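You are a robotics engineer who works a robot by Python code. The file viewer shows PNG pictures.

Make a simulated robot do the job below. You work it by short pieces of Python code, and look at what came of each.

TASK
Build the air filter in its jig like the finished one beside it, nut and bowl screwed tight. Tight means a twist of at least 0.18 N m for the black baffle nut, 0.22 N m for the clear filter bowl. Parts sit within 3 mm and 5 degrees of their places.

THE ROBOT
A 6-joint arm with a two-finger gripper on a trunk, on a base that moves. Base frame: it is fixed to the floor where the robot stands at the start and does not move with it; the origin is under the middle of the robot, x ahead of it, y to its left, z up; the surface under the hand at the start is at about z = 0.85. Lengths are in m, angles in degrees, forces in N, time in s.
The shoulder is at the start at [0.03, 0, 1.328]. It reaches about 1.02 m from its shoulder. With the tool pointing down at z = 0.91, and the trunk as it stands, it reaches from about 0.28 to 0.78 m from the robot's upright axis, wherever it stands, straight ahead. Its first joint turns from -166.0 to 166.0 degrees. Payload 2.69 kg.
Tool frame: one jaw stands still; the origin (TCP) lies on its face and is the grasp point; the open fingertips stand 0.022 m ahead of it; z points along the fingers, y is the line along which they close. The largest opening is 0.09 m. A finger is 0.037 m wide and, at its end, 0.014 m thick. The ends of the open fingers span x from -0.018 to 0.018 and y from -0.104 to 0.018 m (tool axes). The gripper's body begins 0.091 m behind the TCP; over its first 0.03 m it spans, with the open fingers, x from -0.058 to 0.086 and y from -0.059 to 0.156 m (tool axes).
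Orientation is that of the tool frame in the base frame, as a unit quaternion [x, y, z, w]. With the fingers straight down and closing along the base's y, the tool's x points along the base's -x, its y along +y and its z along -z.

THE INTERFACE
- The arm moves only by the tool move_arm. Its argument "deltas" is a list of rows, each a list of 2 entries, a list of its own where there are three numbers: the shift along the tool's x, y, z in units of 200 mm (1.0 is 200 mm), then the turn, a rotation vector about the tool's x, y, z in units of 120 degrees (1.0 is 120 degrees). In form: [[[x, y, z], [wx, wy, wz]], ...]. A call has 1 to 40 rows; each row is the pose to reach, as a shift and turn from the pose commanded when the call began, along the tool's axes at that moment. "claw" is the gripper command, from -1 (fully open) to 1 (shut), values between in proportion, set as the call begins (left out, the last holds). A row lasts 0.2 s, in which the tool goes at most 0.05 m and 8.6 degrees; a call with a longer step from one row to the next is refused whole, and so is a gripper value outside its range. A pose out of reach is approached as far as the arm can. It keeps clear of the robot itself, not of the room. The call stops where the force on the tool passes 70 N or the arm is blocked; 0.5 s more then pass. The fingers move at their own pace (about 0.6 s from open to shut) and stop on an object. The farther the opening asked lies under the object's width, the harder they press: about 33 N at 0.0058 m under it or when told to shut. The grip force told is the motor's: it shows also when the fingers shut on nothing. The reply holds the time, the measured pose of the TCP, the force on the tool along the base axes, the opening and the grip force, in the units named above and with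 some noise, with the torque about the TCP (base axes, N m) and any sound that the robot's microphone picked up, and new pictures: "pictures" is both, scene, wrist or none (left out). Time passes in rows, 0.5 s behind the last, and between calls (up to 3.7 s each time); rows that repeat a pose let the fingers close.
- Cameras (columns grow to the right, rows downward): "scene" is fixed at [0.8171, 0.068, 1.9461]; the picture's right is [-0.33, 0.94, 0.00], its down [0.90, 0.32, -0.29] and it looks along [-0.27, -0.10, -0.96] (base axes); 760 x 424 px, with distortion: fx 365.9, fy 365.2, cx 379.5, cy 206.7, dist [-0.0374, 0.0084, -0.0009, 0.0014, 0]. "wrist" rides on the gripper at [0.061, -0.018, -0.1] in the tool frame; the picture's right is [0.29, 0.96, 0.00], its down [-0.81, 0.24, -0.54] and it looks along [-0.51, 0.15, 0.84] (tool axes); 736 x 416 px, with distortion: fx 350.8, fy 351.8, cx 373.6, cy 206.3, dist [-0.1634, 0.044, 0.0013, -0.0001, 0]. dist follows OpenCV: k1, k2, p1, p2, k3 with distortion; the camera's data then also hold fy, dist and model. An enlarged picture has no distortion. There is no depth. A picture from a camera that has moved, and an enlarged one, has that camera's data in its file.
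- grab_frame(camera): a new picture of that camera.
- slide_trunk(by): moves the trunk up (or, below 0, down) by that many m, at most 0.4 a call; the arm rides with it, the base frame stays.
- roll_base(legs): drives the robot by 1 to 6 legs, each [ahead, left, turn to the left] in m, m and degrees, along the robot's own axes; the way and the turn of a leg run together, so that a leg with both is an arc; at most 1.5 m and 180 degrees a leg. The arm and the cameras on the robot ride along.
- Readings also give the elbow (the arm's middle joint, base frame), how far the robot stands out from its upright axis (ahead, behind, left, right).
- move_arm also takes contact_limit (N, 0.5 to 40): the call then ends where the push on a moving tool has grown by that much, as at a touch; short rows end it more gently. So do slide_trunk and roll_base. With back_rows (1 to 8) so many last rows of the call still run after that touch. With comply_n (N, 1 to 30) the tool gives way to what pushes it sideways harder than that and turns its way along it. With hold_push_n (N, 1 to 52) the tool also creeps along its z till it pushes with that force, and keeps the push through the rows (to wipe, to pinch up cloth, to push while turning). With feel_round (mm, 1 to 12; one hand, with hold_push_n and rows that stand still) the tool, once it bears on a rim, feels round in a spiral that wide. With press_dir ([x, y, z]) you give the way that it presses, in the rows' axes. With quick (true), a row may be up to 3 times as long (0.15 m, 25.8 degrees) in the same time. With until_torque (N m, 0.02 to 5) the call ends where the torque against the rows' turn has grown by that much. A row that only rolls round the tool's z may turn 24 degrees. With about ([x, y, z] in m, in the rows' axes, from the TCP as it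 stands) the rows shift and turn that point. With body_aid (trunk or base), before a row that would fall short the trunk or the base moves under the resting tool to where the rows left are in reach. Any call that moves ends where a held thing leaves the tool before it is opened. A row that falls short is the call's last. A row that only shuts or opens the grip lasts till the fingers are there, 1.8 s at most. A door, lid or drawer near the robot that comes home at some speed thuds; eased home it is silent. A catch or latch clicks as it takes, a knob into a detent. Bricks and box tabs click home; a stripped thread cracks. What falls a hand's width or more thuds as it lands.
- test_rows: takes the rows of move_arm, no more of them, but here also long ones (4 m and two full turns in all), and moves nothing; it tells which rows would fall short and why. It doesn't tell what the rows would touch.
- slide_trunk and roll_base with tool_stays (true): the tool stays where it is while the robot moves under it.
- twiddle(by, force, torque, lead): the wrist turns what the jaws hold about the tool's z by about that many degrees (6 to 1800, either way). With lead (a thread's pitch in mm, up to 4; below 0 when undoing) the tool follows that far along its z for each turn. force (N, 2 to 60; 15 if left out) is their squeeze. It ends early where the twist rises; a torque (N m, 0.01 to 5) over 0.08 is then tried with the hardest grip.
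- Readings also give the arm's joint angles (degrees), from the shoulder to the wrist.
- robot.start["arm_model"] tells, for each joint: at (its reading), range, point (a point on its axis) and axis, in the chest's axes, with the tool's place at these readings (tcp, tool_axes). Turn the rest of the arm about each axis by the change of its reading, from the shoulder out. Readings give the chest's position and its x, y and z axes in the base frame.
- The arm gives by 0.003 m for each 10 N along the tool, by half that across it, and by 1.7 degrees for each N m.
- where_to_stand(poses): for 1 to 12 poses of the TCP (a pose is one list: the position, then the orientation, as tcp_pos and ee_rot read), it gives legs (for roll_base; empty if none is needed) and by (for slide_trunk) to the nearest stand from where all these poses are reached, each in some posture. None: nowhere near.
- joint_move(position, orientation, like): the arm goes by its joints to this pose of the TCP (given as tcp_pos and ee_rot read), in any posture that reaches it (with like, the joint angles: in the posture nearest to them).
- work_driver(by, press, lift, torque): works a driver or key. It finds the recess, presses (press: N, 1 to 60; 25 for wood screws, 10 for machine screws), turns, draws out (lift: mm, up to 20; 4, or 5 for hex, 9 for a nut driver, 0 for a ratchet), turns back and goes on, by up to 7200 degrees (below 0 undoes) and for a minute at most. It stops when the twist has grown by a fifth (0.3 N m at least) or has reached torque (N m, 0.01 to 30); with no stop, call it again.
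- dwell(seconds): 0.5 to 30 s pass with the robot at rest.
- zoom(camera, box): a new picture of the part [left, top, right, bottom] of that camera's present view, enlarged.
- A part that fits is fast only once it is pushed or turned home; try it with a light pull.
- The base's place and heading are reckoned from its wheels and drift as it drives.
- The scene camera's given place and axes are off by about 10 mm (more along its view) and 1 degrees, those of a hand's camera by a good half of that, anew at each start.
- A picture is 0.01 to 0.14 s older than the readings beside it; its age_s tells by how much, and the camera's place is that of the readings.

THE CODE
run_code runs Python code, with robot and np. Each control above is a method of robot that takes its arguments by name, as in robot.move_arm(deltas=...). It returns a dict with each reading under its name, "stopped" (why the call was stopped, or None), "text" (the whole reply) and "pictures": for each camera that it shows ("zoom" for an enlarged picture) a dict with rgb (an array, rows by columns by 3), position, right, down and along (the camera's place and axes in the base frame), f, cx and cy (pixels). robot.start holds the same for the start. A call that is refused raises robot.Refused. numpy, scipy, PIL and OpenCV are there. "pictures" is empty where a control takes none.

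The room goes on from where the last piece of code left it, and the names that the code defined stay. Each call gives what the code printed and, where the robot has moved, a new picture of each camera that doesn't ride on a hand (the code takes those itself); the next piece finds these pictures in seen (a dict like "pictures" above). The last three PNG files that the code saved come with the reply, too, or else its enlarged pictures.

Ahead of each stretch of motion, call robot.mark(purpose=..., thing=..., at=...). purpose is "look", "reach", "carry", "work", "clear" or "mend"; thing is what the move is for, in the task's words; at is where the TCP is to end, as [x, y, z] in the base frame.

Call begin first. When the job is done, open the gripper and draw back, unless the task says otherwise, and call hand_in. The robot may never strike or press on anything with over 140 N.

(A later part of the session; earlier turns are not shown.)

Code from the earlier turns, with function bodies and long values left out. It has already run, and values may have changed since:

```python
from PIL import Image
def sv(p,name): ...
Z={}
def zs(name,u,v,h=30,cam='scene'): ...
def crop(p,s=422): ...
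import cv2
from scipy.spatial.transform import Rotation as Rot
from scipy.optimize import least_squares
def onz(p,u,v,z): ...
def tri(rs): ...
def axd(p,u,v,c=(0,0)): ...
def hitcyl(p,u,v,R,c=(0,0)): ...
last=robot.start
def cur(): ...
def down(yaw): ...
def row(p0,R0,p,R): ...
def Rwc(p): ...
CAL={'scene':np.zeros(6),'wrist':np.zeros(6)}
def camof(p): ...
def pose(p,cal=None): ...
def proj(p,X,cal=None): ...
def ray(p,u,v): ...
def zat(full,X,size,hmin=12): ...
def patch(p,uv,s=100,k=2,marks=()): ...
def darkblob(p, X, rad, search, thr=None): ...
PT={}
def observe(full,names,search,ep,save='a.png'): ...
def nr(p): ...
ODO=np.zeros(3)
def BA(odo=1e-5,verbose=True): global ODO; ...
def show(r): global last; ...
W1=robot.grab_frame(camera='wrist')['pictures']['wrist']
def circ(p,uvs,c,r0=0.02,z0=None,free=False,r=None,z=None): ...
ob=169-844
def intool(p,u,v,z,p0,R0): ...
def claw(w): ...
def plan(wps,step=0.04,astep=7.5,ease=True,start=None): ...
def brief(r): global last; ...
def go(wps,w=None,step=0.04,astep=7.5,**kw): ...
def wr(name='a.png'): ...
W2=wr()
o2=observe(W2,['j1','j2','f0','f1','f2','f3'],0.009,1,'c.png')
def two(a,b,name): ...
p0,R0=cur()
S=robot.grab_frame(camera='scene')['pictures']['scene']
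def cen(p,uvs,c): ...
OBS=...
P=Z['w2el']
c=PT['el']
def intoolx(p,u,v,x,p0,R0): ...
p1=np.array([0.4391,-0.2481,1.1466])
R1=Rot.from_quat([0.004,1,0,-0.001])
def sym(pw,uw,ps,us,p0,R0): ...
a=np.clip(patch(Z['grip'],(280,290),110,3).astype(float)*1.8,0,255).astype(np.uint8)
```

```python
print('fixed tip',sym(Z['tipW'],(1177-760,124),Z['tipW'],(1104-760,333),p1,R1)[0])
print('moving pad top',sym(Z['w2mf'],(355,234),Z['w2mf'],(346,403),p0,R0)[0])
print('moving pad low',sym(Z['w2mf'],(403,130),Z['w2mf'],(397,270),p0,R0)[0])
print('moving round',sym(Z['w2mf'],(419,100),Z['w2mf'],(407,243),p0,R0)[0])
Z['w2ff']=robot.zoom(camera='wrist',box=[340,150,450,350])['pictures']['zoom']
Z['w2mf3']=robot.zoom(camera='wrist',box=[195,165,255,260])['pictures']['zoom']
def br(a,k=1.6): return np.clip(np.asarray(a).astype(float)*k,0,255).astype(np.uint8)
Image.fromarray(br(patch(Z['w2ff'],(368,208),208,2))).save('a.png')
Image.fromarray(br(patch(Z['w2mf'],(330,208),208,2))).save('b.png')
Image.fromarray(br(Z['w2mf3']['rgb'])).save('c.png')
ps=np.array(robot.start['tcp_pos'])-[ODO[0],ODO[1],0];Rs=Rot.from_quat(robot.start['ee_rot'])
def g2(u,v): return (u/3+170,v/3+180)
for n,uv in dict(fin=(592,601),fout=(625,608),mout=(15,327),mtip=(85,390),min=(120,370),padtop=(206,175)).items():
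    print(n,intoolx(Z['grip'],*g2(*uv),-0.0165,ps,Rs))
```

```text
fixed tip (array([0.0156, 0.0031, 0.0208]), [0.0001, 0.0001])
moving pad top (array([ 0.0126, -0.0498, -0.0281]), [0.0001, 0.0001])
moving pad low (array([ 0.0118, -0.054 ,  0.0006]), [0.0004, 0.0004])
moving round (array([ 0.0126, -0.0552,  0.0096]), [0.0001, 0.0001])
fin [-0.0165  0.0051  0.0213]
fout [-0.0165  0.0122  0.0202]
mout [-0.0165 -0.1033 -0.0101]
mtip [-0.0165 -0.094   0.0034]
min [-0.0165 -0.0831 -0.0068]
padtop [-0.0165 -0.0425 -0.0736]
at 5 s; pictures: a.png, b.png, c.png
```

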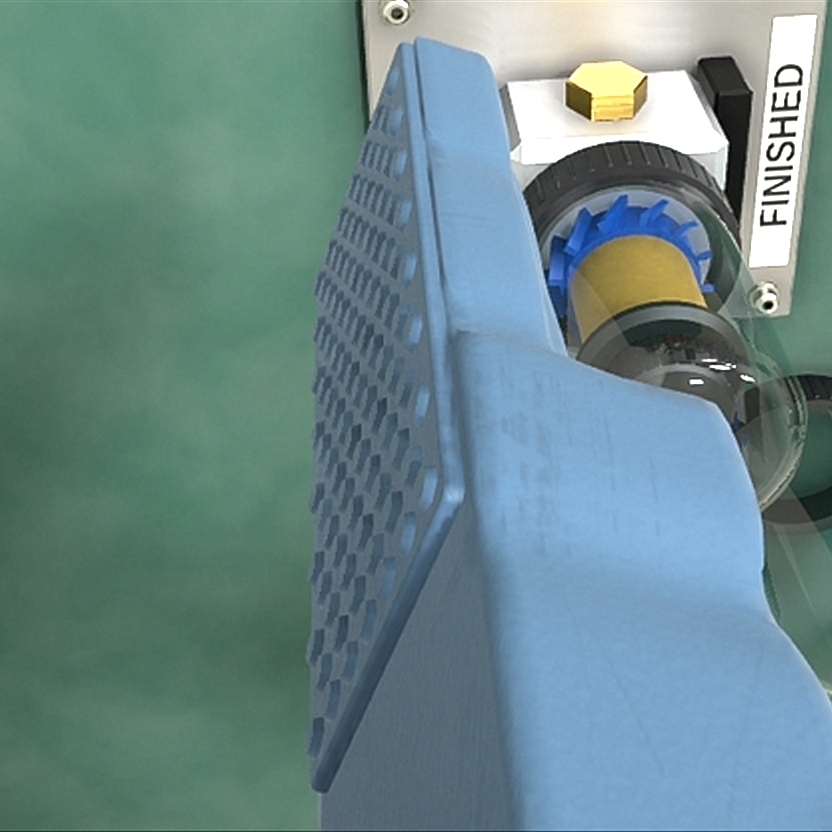

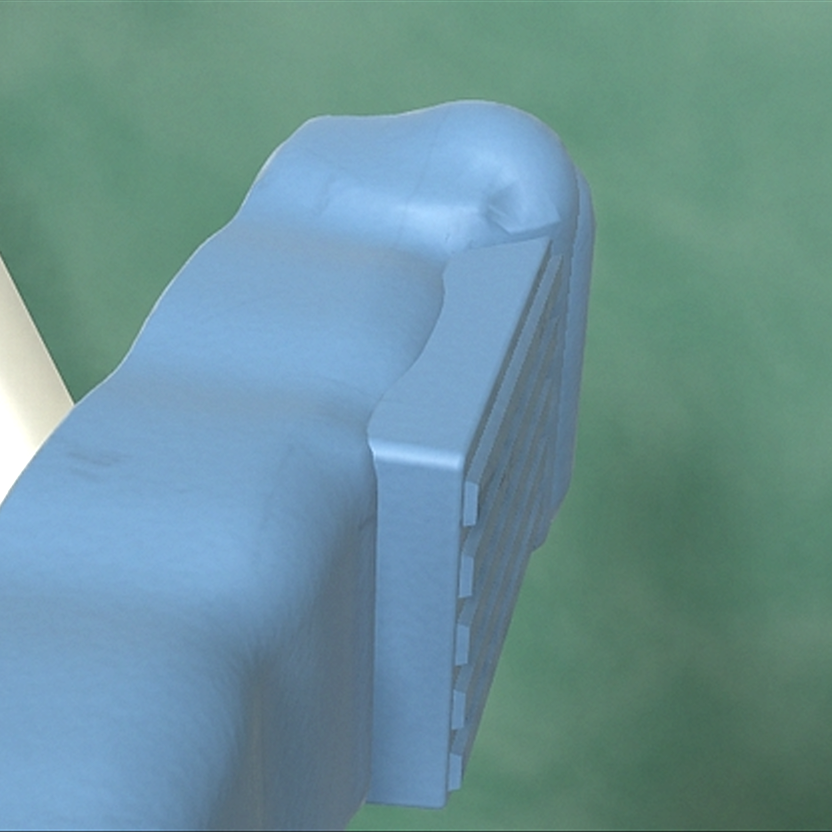

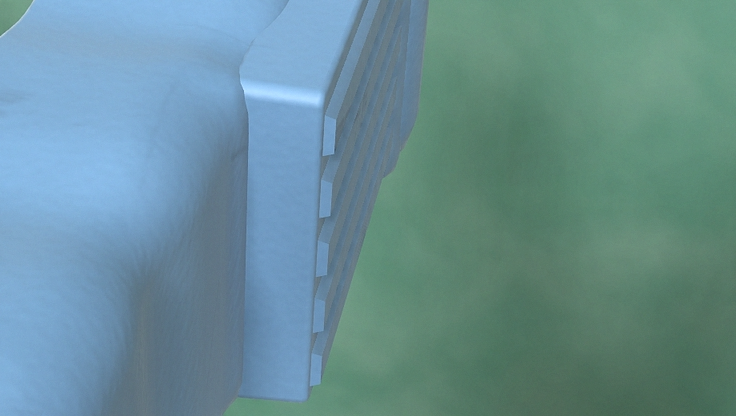

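```python
def tilt(yaw,a): return down(yaw)*Rot.from_euler('x',-a,degrees=True)
def ang(p,uv,c,z): d=onz(p,*uv,z)[:2]-c[:2]; return round(float(np.degrees(np.arctan2(d[1],d[0]))%30),1),round(float(np.linalg.norm(d)),4)
print('loose',[ang(Z['w2bl'],uv,PT['blue'],0.8605) for uv in [(371,93),(447,107),(256,203),(444,306),(557,254)]])
print('fin',[ang(Z['w2fin'],(u-736,v),PT['dF'],0.9225) for u,v in [(1134,81),(1044,95),(1274,228),(1205,108)]])
def tcp_for(c,R,off): return np.array(c)-R.apply(off)
TZ=0.8505
Rb=tilt(92,5)
# fixed tip's inner edge 3 mm outside the vanes
yb=down(92).apply([0,1,0])
tipb=np.r_[PT['blue'][:2],TZ]+yb*0.0235
pb=tcp_for(tipb,Rb,[0,0,0.022]);print(pb)
print(robot.test_rows(deltas=[row(*cur(),pb,Rb)])['text'])
robot.mark(purpose='reach',thing='blue vane ring',at=list(pb))
go([(pb+[-0.02,-0.02,0.08],tilt(90,4.7)),(pb+[0,0,0.03],Rb)],w=0.052)
W3=wr()
Z['w3bl']=zat(W3,PT['blue']-[0,0,0.005],0.06);sv(Z['w3bl'],'b.png')
```

```text
loose [(17.1, 0.0203), (19.4, 0.02), (17.6, 0.0203), (17.3, 0.0203), (17.2, 0.0204)]
fin [(14.3, 0.0203), (14.0, 0.0206), (15.3, 0.0203), (16.5, 0.0192)]
[0.8643 0.1602 0.8724]
every row is in reach
t 8.7 p [0.8636 0.1582 0.9021] yaw 92.02 lean [-5.01 -0.25] F [0.4, 0.4, 0.2] T [-0.01, 0.04, 0.04] w 0.0521 0.0 J [-4.3, 83.9, 0.0, 42.3, 0.1, 58.7, -88.1] stopped None
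  > joints allow a turn about the tool's z of: [260.0, -80.0]
at 9 s; pictures: scene, a.png, b.png
```

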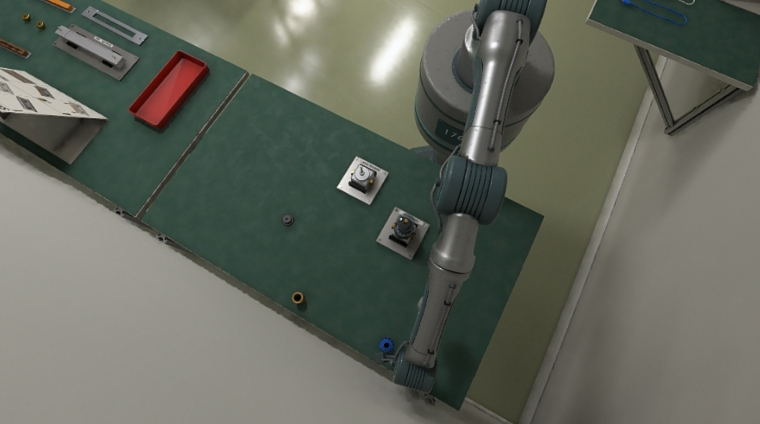

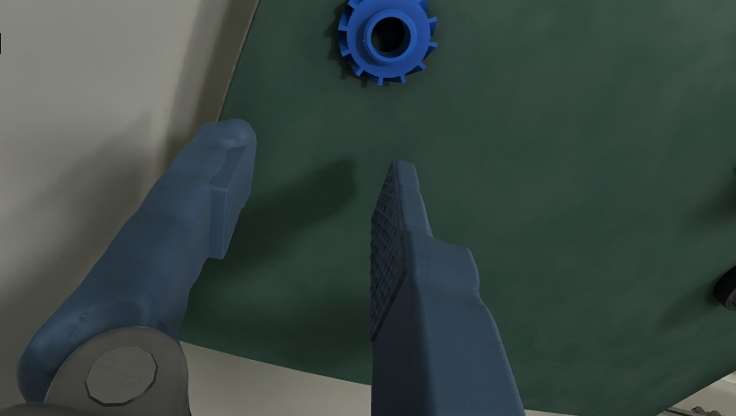

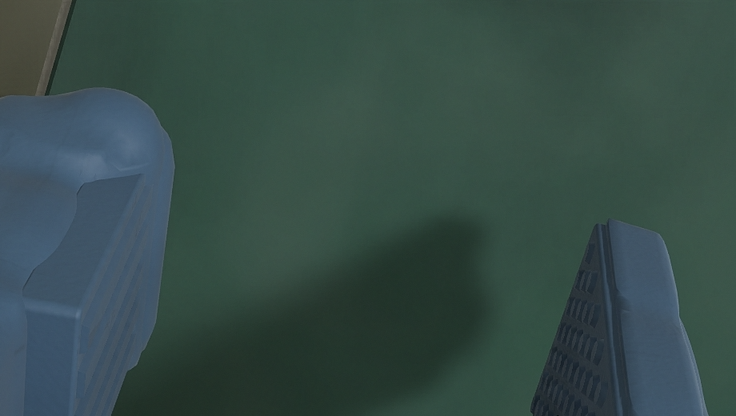

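```python
print(last['text'])
S=robot.grab_frame(camera='scene')['pictures']['scene'];W3=wr(None)
c=onz(W3,391,35,0.8668);print(c,onz(S,386,345,0.8668))
Z['w3bl']=zat(W3,c-[0,0,0.005],0.05);Z['s3bl']=zat(S,c,0.06);two(Z['w3bl'],Z['s3bl'],'a.png')
tl=[]
for n in ['el','nut','dB','stud','dF']:
    p=zat(S,PT[n],0.08);uv=proj(p,PT[n]);tl.append(patch(p,uv,150,1,[uv]))
Image.fromarray(np.hstack(tl)).save('b.png')
```

```text
t: 8.7
tcp_pos: [0.8636, 0.1582, 0.9021]
ee_rot: [0.719, -0.694, -0.03, 0.032]
force: [0.4, 0.4, 0.2]
ft_torque: [-0.01, 0.04, 0.04]
grip_width: 0.0521
finger_force: 0.0
joint angles: [-4.3, 83.9, 0.0, 42.3, 0.1, 58.7, -88.1]
elbow: [0.5549, 0.1397, 1.3296]
joints allow a turn about the tool's z of: [260.0, -80.0]
trunk travel left (down, up): [-0.397, 0.143]
robot x, y, heading: [0.1194, 0.1106, -0.3]
stands out: [0.817, 0.27, 0.27, 0.27]
chest position: [0.1262, 0.1095, 1.3272]
chest axes: [[1.0, -0.0075, -0.0044], [0.0075, 1.0, -0.0003], [0.0044, 0.0002, 1.0]]
[0.8736 0.1013 0.8668] [0.8716 0.1001 0.8668]
at 9 s; pictures: a.png, b.png
```

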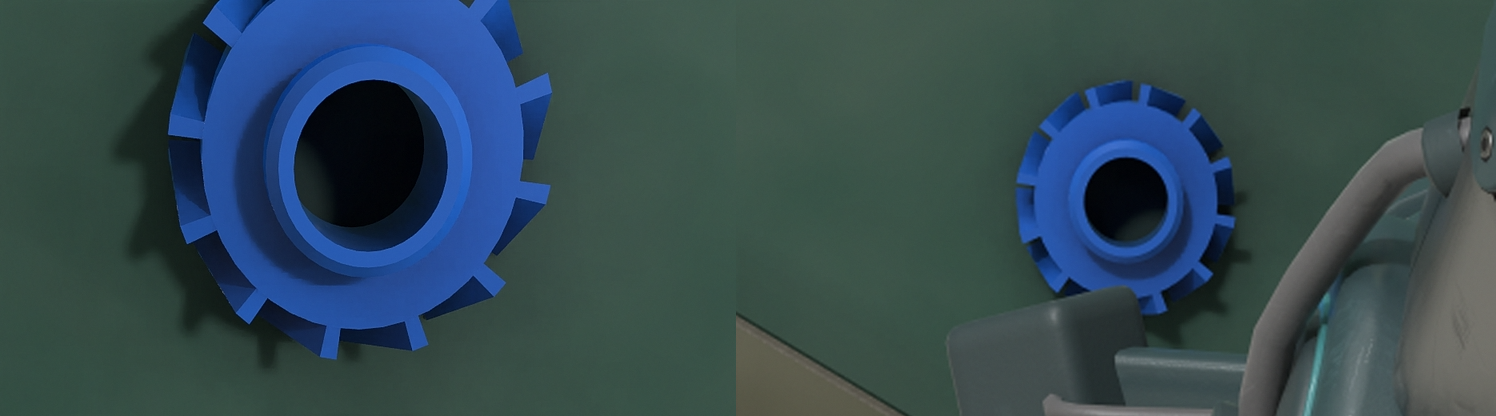

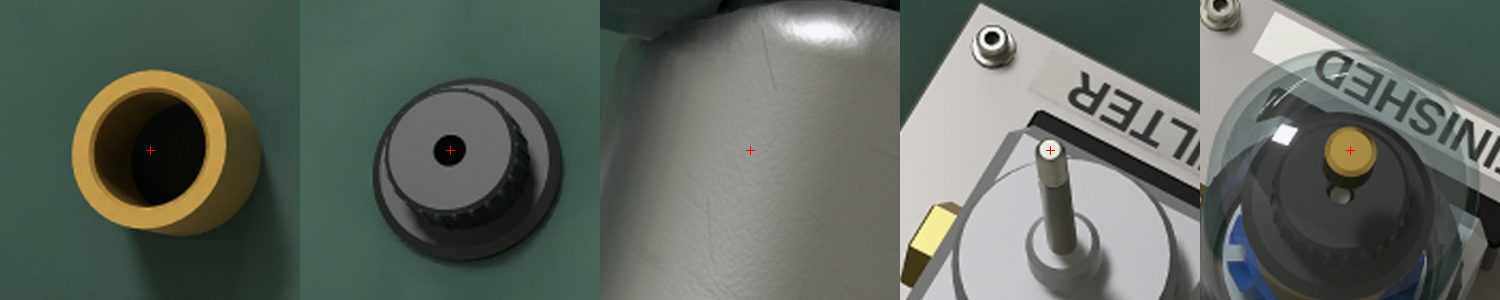

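```python
TIP=[(nr(Z['tipW']),np.array([1177.-760,124]),1),(nr(Z['tipW']),np.array([1104.-760,333]),-1)]
VIEW={}
def vkey(p): return tuple(np.round(p['position'],2)) 
def BA(odo=0.003,quiet=False):
    global ODO
    names=sorted(set(o_[0] for o_ in OBS))
    views=[];vi=[]
    for n,p,uv,ep in OBS:
        k=None
        if camof(p)=='wrist':
            for i,(a,b) in enumerate(views):
                if np.linalg.norm(a-p['position'])<0.002 and np.linalg.norm(b-p['along'])<0.01: k=i
            if k is None: views.append((p['position'],p['along']));k=len(views)-1
        vi.append(k)
    N=15+3*len(names)
    x0=np.r_[CAL['scene'],CAL['wrist'],ODO,np.concatenate([PT[n] for n in names]),0.0156,np.zeros(6*len(views))]
    pre=[(np.array(p['position']),Rwc(p),(uv-[p['cx'],p['cy']])/p['f']) for n,p,uv,ep in OBS]
    O=np.array([a[0] for a in pre]);RR=np.array([a[1] for a in pre]);UV=np.array([a[2] for a in pre])
    idx=np.array([names.index(o_[0]) for o_ in OBS]);ep0=np.array([o_[3]==0 for o_ in OBS]);isw=np.array([k is not None for k in vi]);vk=np.array([k or 0 for k in vi])
    sig=np.array([0.0003 if (o_[0][0] in 'jf') else 0.0002 for o_ in OBS])
    scr=[i for i,n in enumerate(names) if n[0] in 'jf' and len(n)==2]
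    def res(x,det=False):
        P=x[15:N].reshape(-1,3);V=x[N+1:].reshape(-1,6)
        X=P[idx].copy();X[ep0]=Rot.from_rotvec([0,0,x[14]]).apply(X[ep0])+[x[12],x[13],0]
        C=np.where(isw[:,None],x[6:12]+V[vk],x[:6])
        Y=np.einsum('nji,nj->ni',RR,X-O)-C[:,:3];Y=Rot.from_rotvec(C[:,3:]).inv().apply(Y)
        e=(Y[:,:2]/Y[:,2:]-UV)*Y[:,2:]
        if det: return e,V
        r=[(e/sig[:,None]).ravel(),x[:3]/[0.008,0.008,0.016],x[3:6]/np.radians(0.8),x[6:9]/[0.005,0.005,0.009],x[9:12]/np.radians(0.5),x[12:15]/[odo,odo,2*odo]]
        r+=[(P[scr,2]-P[scr,2].mean())/0.0003,[(P[scr,2].mean()-0.864)/0.008],(x[15:N]-x0[15:N])/0.1,(V/np.r_[[0.0005]*3,[np.radians(0.08)]*3]).ravel()]
        for p,uv,sg in TIP:
            X=p1+R1.apply([sg*x[N],0.0012,0.0215]);r.append((proj(p,X,x[6:12])-uv)/p['f']*0.14/0.0006)
        return np.concatenate(r)
    s=least_squares(res,x0,x_scale=0.001,loss='soft_l1',f_scale=2)
    x=s.x; CAL['scene']=x[:6];CAL['wrist']=x[6:12];ODO=x[12:15]
    sd=np.sqrt(np.diag(np.linalg.inv(s.jac.T@s.jac)))
    for i,n in enumerate(names): PT[n]=x[15+3*i:18+3*i]
    print('scene',x[:3]*1000,np.degrees(x[3:6]));print('wrist',x[6:9]*1000,np.degrees(x[9:12]),'sd',(sd[6:9]*1000).round(1),np.degrees(sd[9:12]).round(2))
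    for i,n in enumerate(names):
        if not(n[0] in 'jf' and n!='j1'): print(n,PT[n],(sd[15+3*i:18+3*i]*1000).round(1))
    e,V=res(x,True);print('rms',np.sqrt((e**2).mean())*1000,[(OBS[i][0],vi[i],(e[i]*1000).round(1)) for i in range(len(e)) if np.abs(e[i]).max()>0.0006])
    print(np.c_[V[:,:3]*1000,np.degrees(V[:,3:])].round(2))
PT['blue2']=np.array([0.873,0.101,0.8668])
Pw,Ps=Z['w3bl'],Z['s3bl']
OBS+=[('blue2',nr(Pw),cen(Pw,[(294,168),(372,80),(448,163),(370,251)],PT['blue2']),1),('blue2',nr(Ps),cen(Ps,[(1084-736,200),(1127-736,157),(1168-736,199),(1126-736,242)],PT['blue2']),1)]
print('disc z from wrist',circ(Pw,[(201,160),(524,140),(370,329),(240,270),(470,280)],PT['blue2'],r=0.0170,z0=0.86,free=True))
print('disc r scene',circ(Ps,[(1035-736,200),(1217-736,198),(1126-736,101)],PT['blue2'],z=0.8607,free=True))
BA()
print('disc z from wrist',circ(Pw,[(201,160),(524,140),(370,329),(240,270),(470,280)],PT['blue2'],r=0.0170,z0=0.86,free=True))
print('vanes',[ang(Pw,uv,PT['blue2'],PT['blue2'][2]-0.006) for uv in [(329,358),(421,348),(500,288),(549,194),(550,83),(169,126),(187,234)]])
```

```text
r 0.0077 err 0.02
  r 0.0075 err 0.21
disc z from wrist (array([0.017 , 0.8585, 0.8729, 0.1024]), 0.05)
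disc r scene (array([0.0168, 0.8607, 0.8718, 0.1022]), 0.0)
scene [-2.3892  4.5898 16.0686] [ 0.504  -0.3813 -0.378 ]
wrist [ -2.6747  -4.9444 -10.9421] [ 0.453  -0.1903 -0.0336] sd [0.6 0.5 3. ] [0.08 0.17 0.23]
blue [0.8899 0.1614 0.8641] [2.4 1.6 2.3]
blue2 [0.8753 0.102  0.8679] [ 1.7  1.8 10. ]
dB [0.5066 0.1697 0.9471] [1.3 0.9 2.3]
dF [0.5576 0.042  0.9973] [1.  0.8 2.3]
el [ 0.841  -0.175   0.8812] [1.3 2.2 2.2]
j1 [ 0.3947 -0.0728  0.8614] [0.9 0.8 2.2]
nut [ 0.6374 -0.3034  0.8636] [1.2 1.7 2.1]
stud [ 0.439  -0.1312  0.9635] [0.9 0.7 2.2]
rms 0.04807545520096641 []
[[-0.02  0.07 -0.23 -0.03  0.01 -0.01]
 [ 0.06  0.12  0.03  0.01  0.    0.03]
 [ 0.04 -0.17  0.17  0.03 -0.01 -0.03]
 [ 0.01 -0.01 -0.    0.    0.    0.  ]]
disc z from wrist (array([0.017 , 0.8581, 0.8747, 0.1023]), 0.05)
vanes [(8.9, 0.0199), (8.8, 0.0199), (9.1, 0.0197), (9.0, 0.0199), (8.8, 0.0198), (9.3, 0.0199), (8.8, 0.0196)]
at 9 s; pictures: none, as the robot has not moved
```

```python
TZ=0.8483
cb=np.array([0.8747,0.1023,TZ])
Rb=tilt(84,5);yb=down(84).apply([0,1,0])
pb=tcp_for(cb+yb*0.0225,Rb,[0,0,0.022]);print(pb)
robot.mark(purpose='reach',thing='blue vane ring',at=list(pb+[0,0,0.0015]))
go([(pb+[0,0.002,0.027],Rb),(pb+[0,0,0.018],Rb),(pb+[0,0,0.007],Rb)],step=0.016)
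W4=wr()
Z['w4bl']=zat(W4,cb+[0,0,0.012],0.055);sv(Z['w4bl'],'b.png')
```

```text
[0.8542 0.1045 0.8702]
t 10.5 p [0.854  0.104  0.8758] yaw 84.25 lean [-4.91  0.65] F [-0.4, -0.4, -0.2] T [-0.02, 0.05, 0.0] w 0.0521 0.1 J [0.2, 84.7, 0.0, 45.0, 0.7, 55.0, -85.2] stopped None
  > joints allow a turn about the tool's z of: [250.0, -80.0]
at 10 s; pictures: scene, a.png, b.png
```

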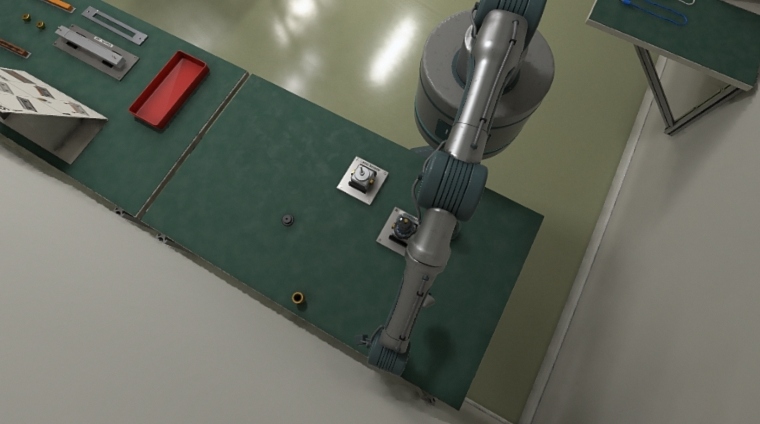

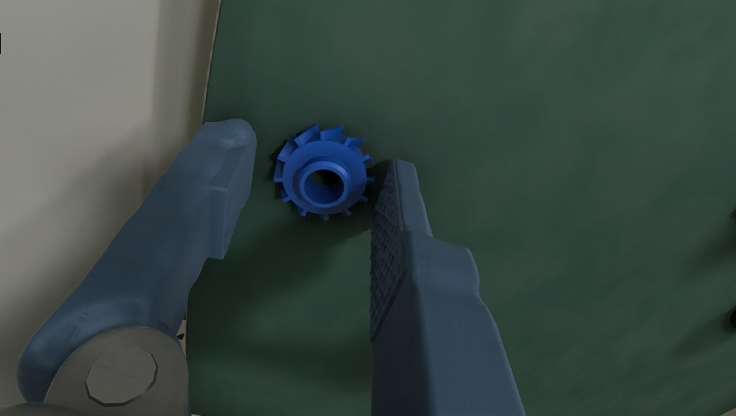

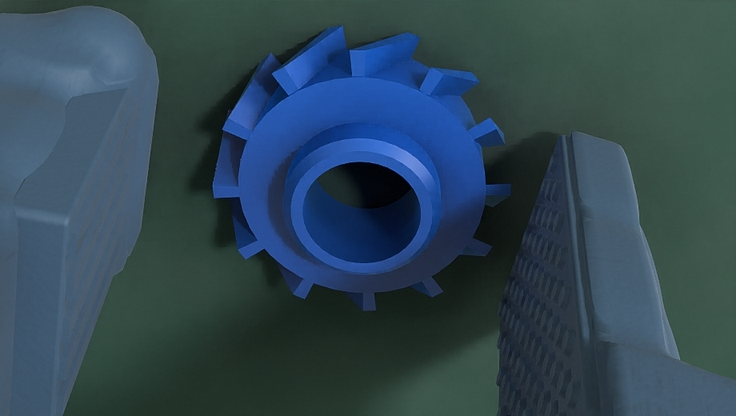

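```python
P=Z['w4bl']
PT['blue2'][2]=0.8645
OBS+=[('blue2',nr(P),cen(P,[(303,212),(361,161),(421,212),(362,263)],PT['blue2']),1)]
BA()
x,e=circ(P,[(239,187),(360,76),(486,187),(362,293)],PT['blue2'],r=0.0169,z0=0.858,free=True);print(x,e)
p0,R0=cur();cd=np.array([x[2],x[3],x[1]]);print('disc top in tool',R0.inv().apply(cd-p0),'tip z',(p0+R0.apply([0,0,0.022]))[2])
print('moving round',sym(P,(158,80),P,(140,232),p0,R0)[0],'pad top',sym(P,(69,218),P,(127,90),p0,R0)[0])
```

```text
r 0.0077 err 0.03
scene [-1.9085  4.4403 16.7656] [ 0.5022 -0.4088 -0.433 ]
wrist [ -2.7058  -4.9407 -10.7108] [ 0.4575 -0.1641 -0.0966] sd [0.6 0.5 2.8] [0.08 0.12 0.19]
blue [0.8893 0.1616 0.864 ] [1.1 1.6 2.3]
blue2 [0.8751 0.1024 0.862 ] [0.9 1.6 3. ]
dB [0.5063 0.1695 0.947 ] [0.7 0.7 2.3]
dF [0.5574 0.0419 0.9972] [0.5 0.8 2.3]
el [ 0.8408 -0.1747  0.8812] [0.8 1.8 2.2]
j1 [ 0.3947 -0.0729  0.8614] [0.9 0.7 2.2]
nut [ 0.6375 -0.3032  0.8636] [1.2 1.5 2.1]
stud [ 0.4391 -0.1313  0.9635] [0.9 0.7 2.2]
rms 0.0487958086374519 []
[[-0.02  0.07 -0.23 -0.03  0.01 -0.01]
 [ 0.01  0.15  0.07  0.   -0.    0.04]
 [ 0.1  -0.18  0.16  0.04 -0.   -0.02]
 [-0.53 -0.27 -0.11  0.02 -0.03 -0.01]
 [ 0.57  0.23  0.09 -0.01  0.03 -0.  ]]
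[0.0169 0.8568 0.8759 0.1017] 0.07
disc top in tool [ 0.0001 -0.0236  0.0171] tip z 0.853882424033909
moving round (array([ 0.0113, -0.0512,  0.0112]), [0.0, 0.0]) pad top (array([-0.0097, -0.0569,  0.0086]), [0.0027, 0.0027])
at 10 s; pictures: none, as the robot has not moved
```

```python
p0,R0=cur()
pg=p0+[0,0,-0.0062]-yb*0.002
go([(pg,Rb)],step=0.003,contact_limit=4)
def grip(w,n=1): return brief(robot.move_arm(deltas=[[[0,0,0],[0,0,0]]]*n,claw=claw(w)))
grip(0.036)
W5=wr();p0,R0=cur()
Z['w5bl']=zat(W5,cb+[0,0,0.012],0.055);sv(Z['w5bl'],'b.png')
```

```text
t 11.5 p [0.8563 0.1031 0.8709] yaw 83.58 lean [-4.92  0.36] F [-0.4, 0.5, 2.3] T [0.05, -0.06, 0.01] w 0.0514 0.0 J [0.2, 85.9, 0.0, 43.1, 0.4, 55.7, -84.6] stopped None
  > joints allow a turn about the tool's z of: [250.0, -80.0]
t 12.0 p [0.8561 0.1033 0.8705] yaw 83.58 lean [-4.92  0.36] F [1.1, -0.3, 1.4] T [-0.01, -0.12, -0.06] w 0.0395 12.1 J [0.2, 85.8, 0.0, 43.3, 0.5, 55.5, -84.6] stopped None
  > mean force: [-0.1, -0.55, 1.35]
  > joints allow a turn about the tool's z of: [250.0, -80.0]
at 12 s; pictures: scene, a.png, b.png
```

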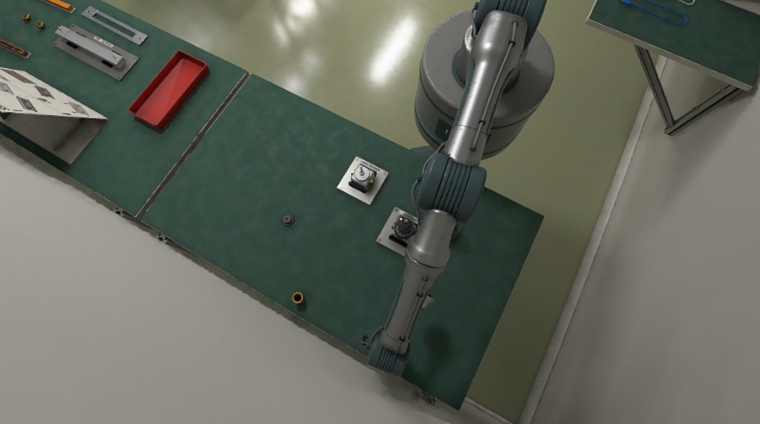

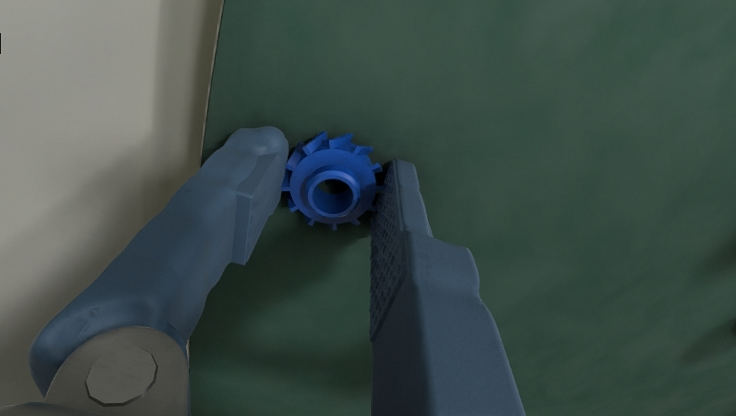

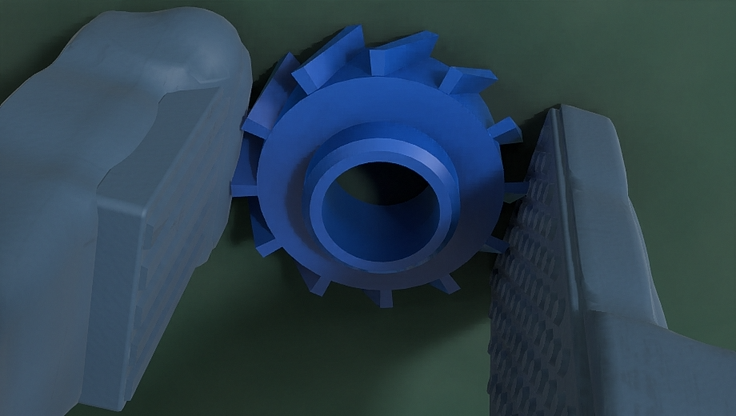

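```python
def held(p,uvs,r,R,p0,z0):
    x,e=circ(p,uvs,np.r_[(p0+R.apply([0,-0.02,0]))[:2],z0],r=r,free=True)
    c=np.array([x[2],x[3],x[1]]);return c,R.inv().apply(c-p0),e
c,offb,e=held(Z['w5bl'],[(257,185),(378,76),(505,185),(380,289)],0.0169,R0,p0,0.857);print(c,offb,e)
Rp=down(89.1)*down(83.58).inv()*R0
st=PT['stud'].copy()
ph=tcp_for(st+[0,0,0.0104+0.022],Rp,offb);print(ph)
robot.mark(purpose='carry',thing='blue vane ring',at=list(ph+[0,0,-0.075]))
go([(p0+[-0.003,-0.002,0.035],R0),([0.70,-0.04,1.02],Rp),([0.50,-0.125,1.035],Rp),(ph,Rp)],step=0.035)
W6=wr();p0,R0=cur()
Z['w6bl']=zat(W6,p0+R0.apply(offb)+[0,0,-0.015],0.075);sv(Z['w6bl'],'b.png')
o6=observe(W6,['j0','j1','j2','j3','f0','f1','f3'],0.005,1,'c.png')
```

```text
[0.8735 0.1012 0.8566] [ 0.0001 -0.0187  0.0123] 0.03
[ 0.4215 -0.1309  1.0098]
t 16.6 p [ 0.4218 -0.1326  1.0109] yaw 89.18 lean [-5.27 -0.21] F [0.4, 0.3, 0.0] T [0.02, 0.0, 0.03] w 0.0391 18.9 J [39.0, 39.8, 0.0, 132.7, -16.5, 11.8, -112.2] stopped None
  > joints allow a turn about the tool's z of: [280.0, -60.0]
j0 off mm [0.71 2.89] resp 67 rad 1.47
j1 off mm [1.91 2.26] resp 39 rad 0.9
j2 none
f0 off mm [-4.34 -1.52] resp 3 rad 1.1
f1 off mm [2.02 1.91] resp 57 rad 1.43
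f3 off mm [2.57 2.55] resp 77 rad 1.61
at 17 s; pictures: scene, a.png, b.png, c.png
```

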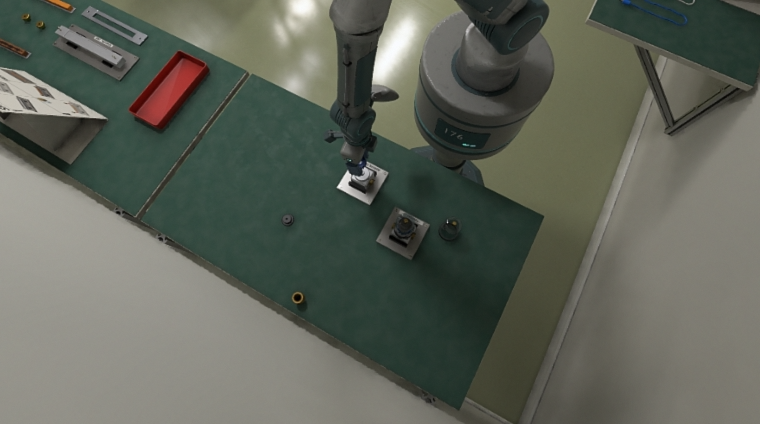

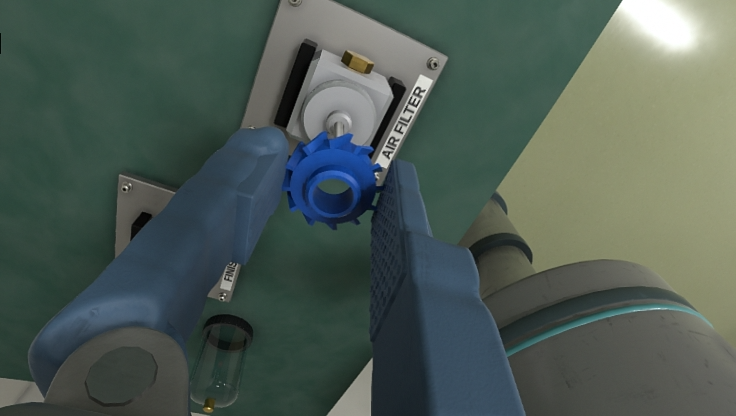

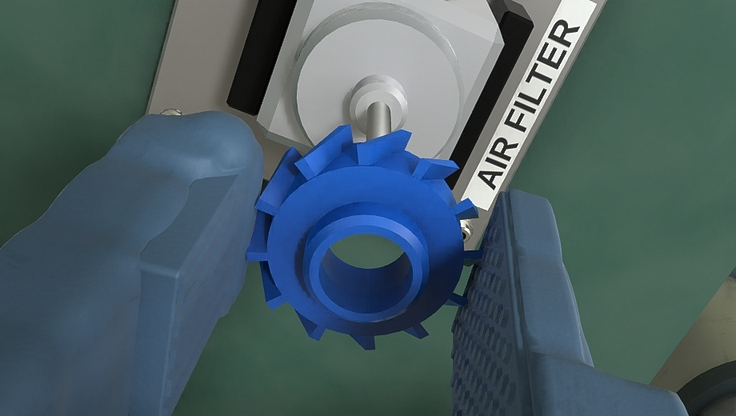

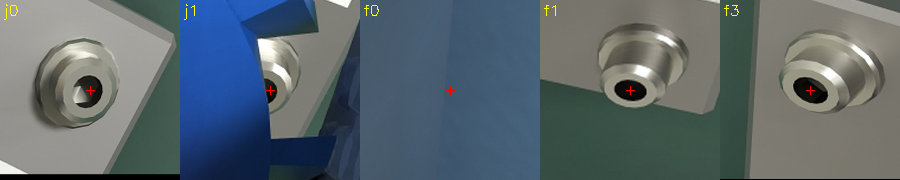

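```python
from scipy.ndimage import map_coordinates
def cpts(c,r,th,n=(0,0)):
    Rn=Rot.from_rotvec([-n[1],n[0],0]); return np.array(c)+Rn.apply(np.c_[r*np.cos(th),r*np.sin(th),0*th])
def edges(p,c,r,th,n=(0,0),srch=5,ming=2.0):
    a=cv2.GaussianBlur(np.asarray(p['rgb']).astype(np.float32),(0,0),0.9)
    U=proj(p,cpts(c,r,th,n));T=proj(p,cpts(c,r,th+1e-3,n))-U;T/=np.linalg.norm(T,axis=1)[:,None];Nn=np.c_[-T[:,1],T[:,0]]
    s=np.arange(-srch,srch+0.01,0.25);out=[]
    for u,nn,t in zip(U,Nn,T):
        if not(srch<u[0]<a.shape[1]-srch and srch<u[1]<a.shape[0]-srch): continue
        prof=0
        for k in(-2,0,2):
            q=u+s[:,None]*nn+k*t; prof=prof+np.stack([map_coordinates(a[...,ch],[q[:,1],q[:,0]],order=1) for ch in range(3)],1)/3
        g=np.linalg.norm(np.gradient(prof,0.25,axis=0),axis=1);g=np.convolve(g,np.ones(5)/5,'same');i=g.argmax()
        if g[i]>ming and 2<i<len(s)-3: out.append(u+s[i]*nn)
    return np.array(out).reshape(-1,2)
def fitc(p,c,rings,freez=False,freen=False,freer=False,srch=(8,4,3),n=(0,0),img=None):
    # rings: (dz, r, a0, a1) with angles measured from the side that faces the camera
    c=np.array(c,float);o,Rc=pose(p);x=np.r_[c,n,[g[1] for g in rings]];x0=x.copy()
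    for sr in srch:
        a0=np.arctan2(o[1]-x[1],o[0]-x[0]);ax=np.array([x[3],x[4],1.])
        E=[edges(p,x[:3]+ax*g[0],x[5+i],a0+np.radians(np.arange(g[2],g[3],4.)),x[3:5],sr) for i,g in enumerate(rings)]
        D=[np.c_[(e-[p['cx'],p['cy']])/p['f'],np.ones(len(e))]@Rc.T for e in E]
        def f(x):
            ax=np.array([x[3],x[4],1.]);ax/=np.linalg.norm(ax);r=[]
            for i,(g,d) in enumerate(zip(rings,D)):
                cc=x[:3]+ax*g[0];X=o+d*(((cc-o)@ax)/(d@ax))[:,None];r.append((np.linalg.norm(X-cc,axis=1)-x[5+i])*1e4)
            r+=[[(x[2]-x0[2])*(1 if freez else 1e7)],(x[3:5]-x0[3:5])*(1 if freen else 1e5),(x[5:]-x0[5:])*(1 if freer else 1e7)]
            return np.concatenate(r)
        s=least_squares(f,x,x_scale=0.001,loss='soft_l1',f_scale=0.7);x=s.x
    if img is not None:
        ax=np.array([x[3],x[4],1.])
        for i,g in enumerate(rings):
            for u in proj(p,cpts(x[:3]+ax*g[0],x[5+i],a0+np.radians(np.arange(g[2],g[3],6.)),x[3:5])): cv2.circle(img,(int(round(u[0])),int(round(u[1]))),1,(255,0,0),-1)
    ne=sum(len(e) for e in E)
    print('  fit c',x[:3],'lean',np.degrees(x[3:5]).round(1),'r',(x[5:]*1000).round(2),'n',ne,'med mm',round(float(np.median(np.abs(s.fun[:ne])))/10,3))
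    return x
def im(p): return np.ascontiguousarray(np.asarray(p['rgb']).astype(np.uint8)).copy()
# the ring at rest, for its sizes
I4=im(Z['w4bl'])
fitc(Z['w4bl'],[0.8759,0.1017,0.8568],[(0,0.0169,-180,180)],freez=True,freen=True)
fitc(Z['w4bl'],[0.8759,0.1017,0.8568],[(0,0.0169,-180,180),(0.006,0.0077,-180,180)],freer=True,freen=True,img=I4)
P=Z['w6bl'];I=im(P)
xb=fitc(P,p0+R0.apply(offb),[(0,0.0169,-180,180),(0.006,0.00765,-180,180)],freez=True,freen=True,img=I)
c0=onz(P,379,92,0.9095)
xs=fitc(P,c0,[(0,0.0215,-110,110)],freer=True,img=I)
print(circ(P,[(349,105),(379,74),(408,105)],c0,z=0.9095,free=True,r0=0.007),circ(P,[(355,110),(379,87),(402,110)],c0,z=0.9175,free=True,r0=0.006))
Image.fromarray(np.hstack([I4,I])).save('a.png')
Z['w6boss']=zat(W6,c0,0.052);sv(Z['w6boss'],'b.png')
S=robot.grab_frame(camera='scene')['pictures']['scene'];Z['s6']=zat(S,st,0.09);Z['w6dB']=zat(W6,PT['dB'],0.03);two(Z['s6'],Z['w6dB'],'c.png')
```

```text
fit c [0.876  0.1018 0.8566] lean [-0.2  0.1] r [16.9] n 86 med mm 0.017
  fit c [0.876  0.1017 0.8568] lean [-0.1 -0. ] r [16.85  7.75] n 176 med mm 0.003
  fit c [ 0.44   -0.1319  0.9964] lean [0.3 0. ] r [16.9   7.65] n 175 med mm 0.094
  fit c [ 0.4382 -0.1328  0.9095] lean [0. 0.] r [21.76] n 40 med mm 0.108
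(array([ 0.0078,  0.9095,  0.4372, -0.1287]), 0.0) (array([ 0.006 ,  0.9175,  0.4374, -0.1297]), 0.0)
at 17 s; pictures: a.png, b.png, c.png
```

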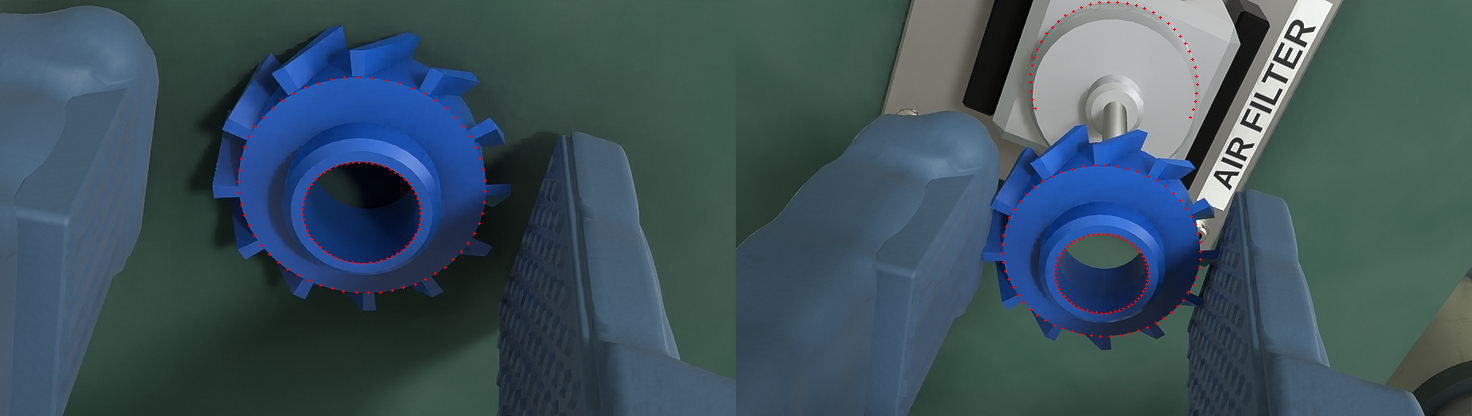

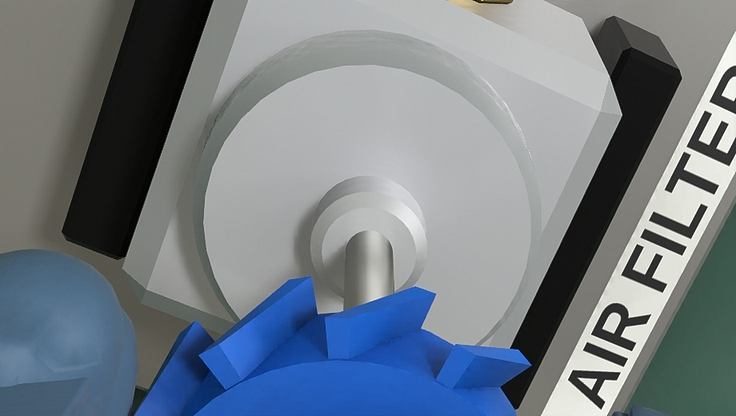

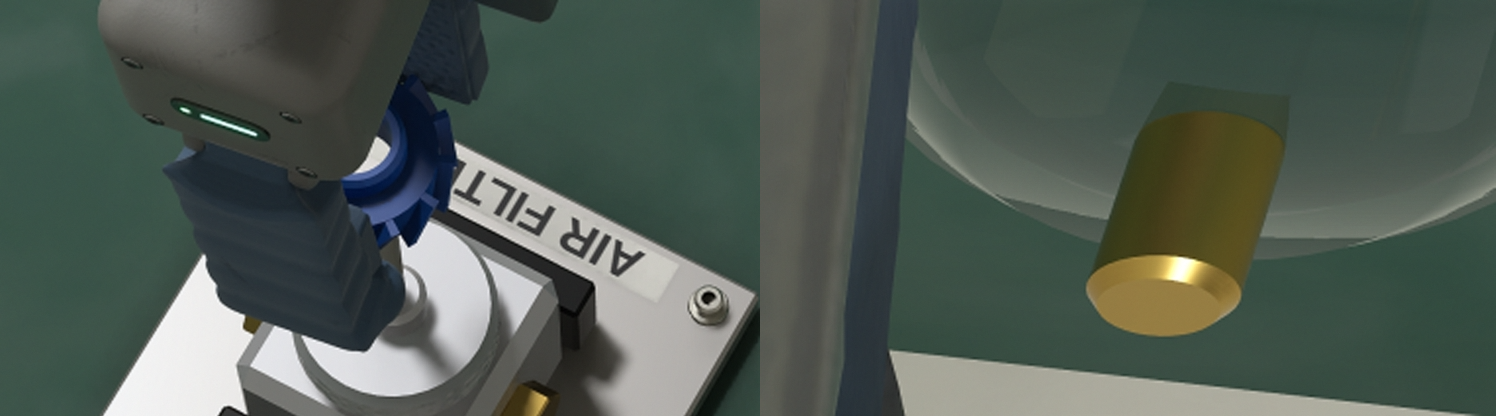

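```python
OBS+=[o_ for o_ in o6 if o_[0] in('f1','f3')]+[('dB',nr(Z['w6dB']),np.array([1164.-760,307.]),1)]
o_=o6[0];s_=o_[1]['f']/((PT['j0']-pose(o_[1])[0])@pose(o_[1])[1][:,2]);OBS.append((o_[0],o_[1],o_[2]+np.array([-0.00028,0])*s_,1))
xh=fitc(Z['w6boss'],[0.4373,-0.129,0.9095],[(0,0.021,-100,100)],freer=True,srch=(6,3))
xb=fitc(P,p0+R0.apply(offb),[(0,0.01685,-180,180),(0.006,0.00775,-180,180)],freez=True,freen=True)
offb=R0.inv().apply(xb[:3]-p0);print(offb)
ax=np.array([xh[0],xh[1]-0.0005])
go([(tcp_for(np.r_[ax,0.98],Rp,offb),Rp),(tcp_for(np.r_[ax,0.934],Rp,offb),Rp)],step=0.012)
W7=wr();p0,R0=cur()
Z['w7']=zat(W7,np.r_[ax,0.947],0.06);sv(Z['w7'],'b.png')
Z['w7st']=zat(W7,np.r_[ax,0.9635],0.016);sv(Z['w7st'],'c.png')
```

```text
fit c [ 0.4372 -0.129   0.9095] lean [-0. -0.] r [21.42] n 50 med mm 0.028
  fit c [ 0.44   -0.1318  0.9962] lean [ 0.4 -0. ] r [16.85  7.75] n 173 med mm 0.003
[-0.0012 -0.0194  0.0129]
t 18.2 p [ 0.4203 -0.1299  0.9494] yaw 89.12 lean [-4.77  0.28] F [-0.3, 1.0, -0.8] T [0.02, -0.01, -0.01] w 0.0391 18.7 J [39.2, 49.3, 0.0, 130.6, -37.3, 4.7, -91.5] stopped None
  > joints allow a turn about the tool's z of: [270.0, -90.0]
at 18 s; pictures: scene, a.png, b.png, c.png
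```

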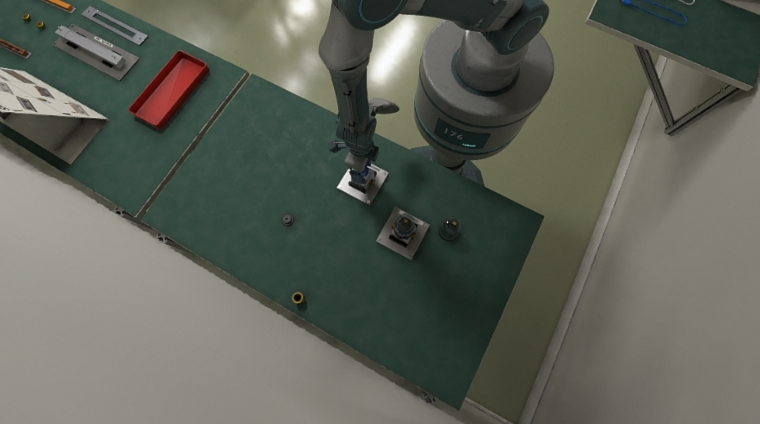

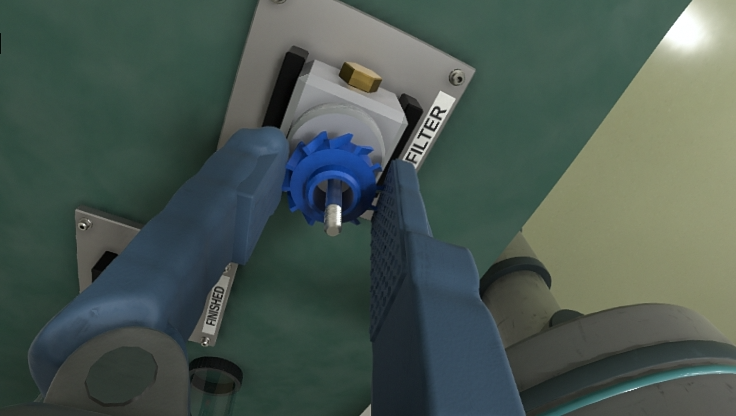

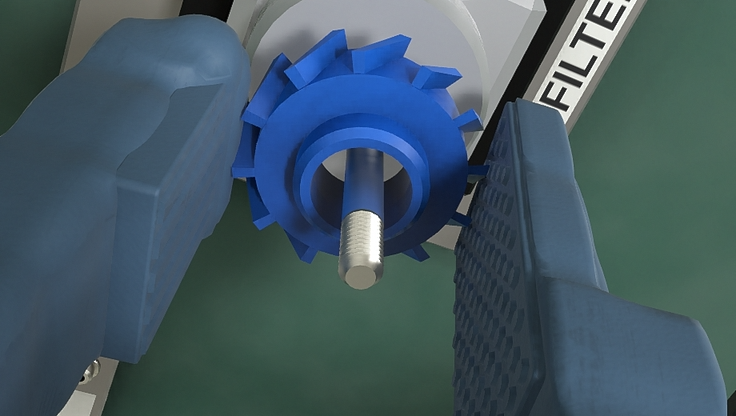

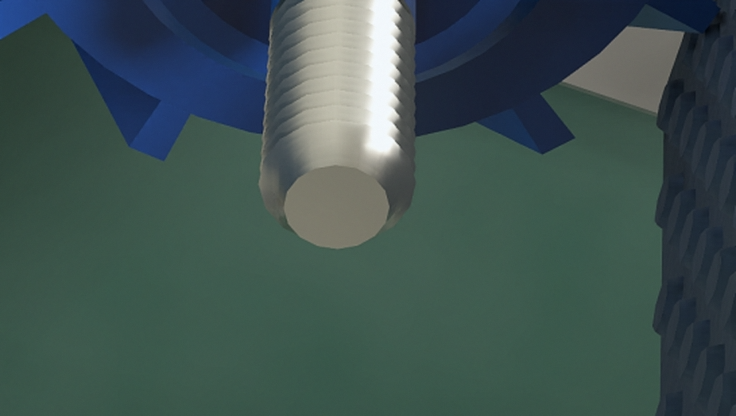

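```python
o7=observe(W7,['j0','f1','f3'],0.005,1,'c.png')
OBS+=[o_ for o_ in o7 if o_[0]!='j0']+[('stud',nr(Z['w7st']),np.array([336.8,206.8]),1)]
BA()
xb=fitc(Z['w7'],p0+R0.apply(offb),[(0,0.01685,-150,150),(0.006,0.00775,-140,140)],freez=True,freen=True)
offb=R0.inv().apply(xb[:3]-p0);print(offb)
print('stud top',onz(Z['w7st'],336.8,206.8,PT['stud'][2]))
I=im(Z['w7st']);fitc(Z['w7st'],onz(Z['w7st'],336.8,206.8,PT['stud'][2]),[(0,0.002,-180,180)],freer=True,img=I)
Z['w7h']=zat(W7,np.r_[ax,0.9095],0.06);I2=im(Z['w7h'])
zh=PT['stud'][2]-0.0545
xh=fitc(Z['w7h'],np.r_[ax,zh],[(0,0.0214,-80,80)],srch=(6,3),img=I2)
xh6=fitc(Z['w6boss'],np.r_[ax,zh],[(0,0.0214,-100,100)],freer=True,srch=(6,3))
print(fitc(Z['jig'],np.r_[PT['stud'][:2],zh],[(0,0.0214,-150,150)],freer=True,srch=(4,3)),PT['stud'])
Image.fromarray(np.hstack([I,I2])).save('a.png')
```

```text
j0 off mm [-0.37  2.81] resp 66 rad 1.49
f1 off mm [0.11 1.93] resp 48 rad 1.34
f3 off mm [1.04 1.97] resp 73 rad 1.57
scene [-4.4229  2.6303 14.3658] [ 0.4722 -0.2726 -0.1836]
wrist [ -2.0754  -4.8308 -13.6018] [ 0.4686 -0.2924  0.1767] sd [0.4 0.5 1.3] [0.07 0.08 0.1 ]
blue [0.8899 0.1598 0.8666] [0.8 1.  1.6]
blue2 [0.8753 0.1006 0.8648] [0.7 0.9 2.1]
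dB [0.5067 0.1694 0.9497] [0.6 0.6 1.3]
dF [0.5573 0.0415 0.9998] [0.5 0.6 1.3]
el [ 0.8397 -0.1764  0.8835] [0.6 0.9 1.5]
j1 [ 0.3939 -0.0724  0.8639] [0.5 0.5 1.3]
nut [ 0.6357 -0.304   0.8659] [0.6 0.7 1.4]
stud [ 0.4381 -0.1312  0.966 ] [0.4 0.5 1.2]
rms 0.0756363332030936 []
[[-0.01  0.07 -0.25 -0.03  0.01 -0.  ]
 [ 0.1   0.19  0.14 -0.    0.02  0.03]
 [ 0.24  0.19  0.45 -0.02  0.01 -0.04]
 [-0.54 -0.42 -0.18  0.03 -0.03 -0.02]
 [ 0.53  0.27  0.09 -0.02  0.03 -0.  ]
 [-0.3  -0.18 -0.29  0.03 -0.06  0.08]
 [ 0.56 -0.18  0.02  0.02  0.04 -0.03]]
  fit c [ 0.4391 -0.1306  0.9386] lean [ 0.1 -0.4] r [16.85  7.75] n 141 med mm 0.008
[ 0.0004 -0.0196  0.0092]
stud top [ 0.4388 -0.1307  0.966 ]
  fit c [ 0.4388 -0.1307  0.966 ] lean [ 0. -0.] r [2.] n 89 med mm 0.01
  fit c [ 0.4387 -0.1305  0.9115] lean [0. 0.] r [21.4] n 34 med mm 0.03
  fit c [ 0.4375 -0.1305  0.9115] lean [-0. -0.] r [21.47] n 50 med mm 0.019
  fit c [ 0.4378 -0.1314  0.9115] lean [-0. -0.] r [21.46] n 72 med mm 0.007
[ 0.4378 -0.1314  0.9115 -0.     -0.      0.0215] [ 0.4381 -0.1312  0.966 ]
at 18 s; pictures: c.png, a.png
```

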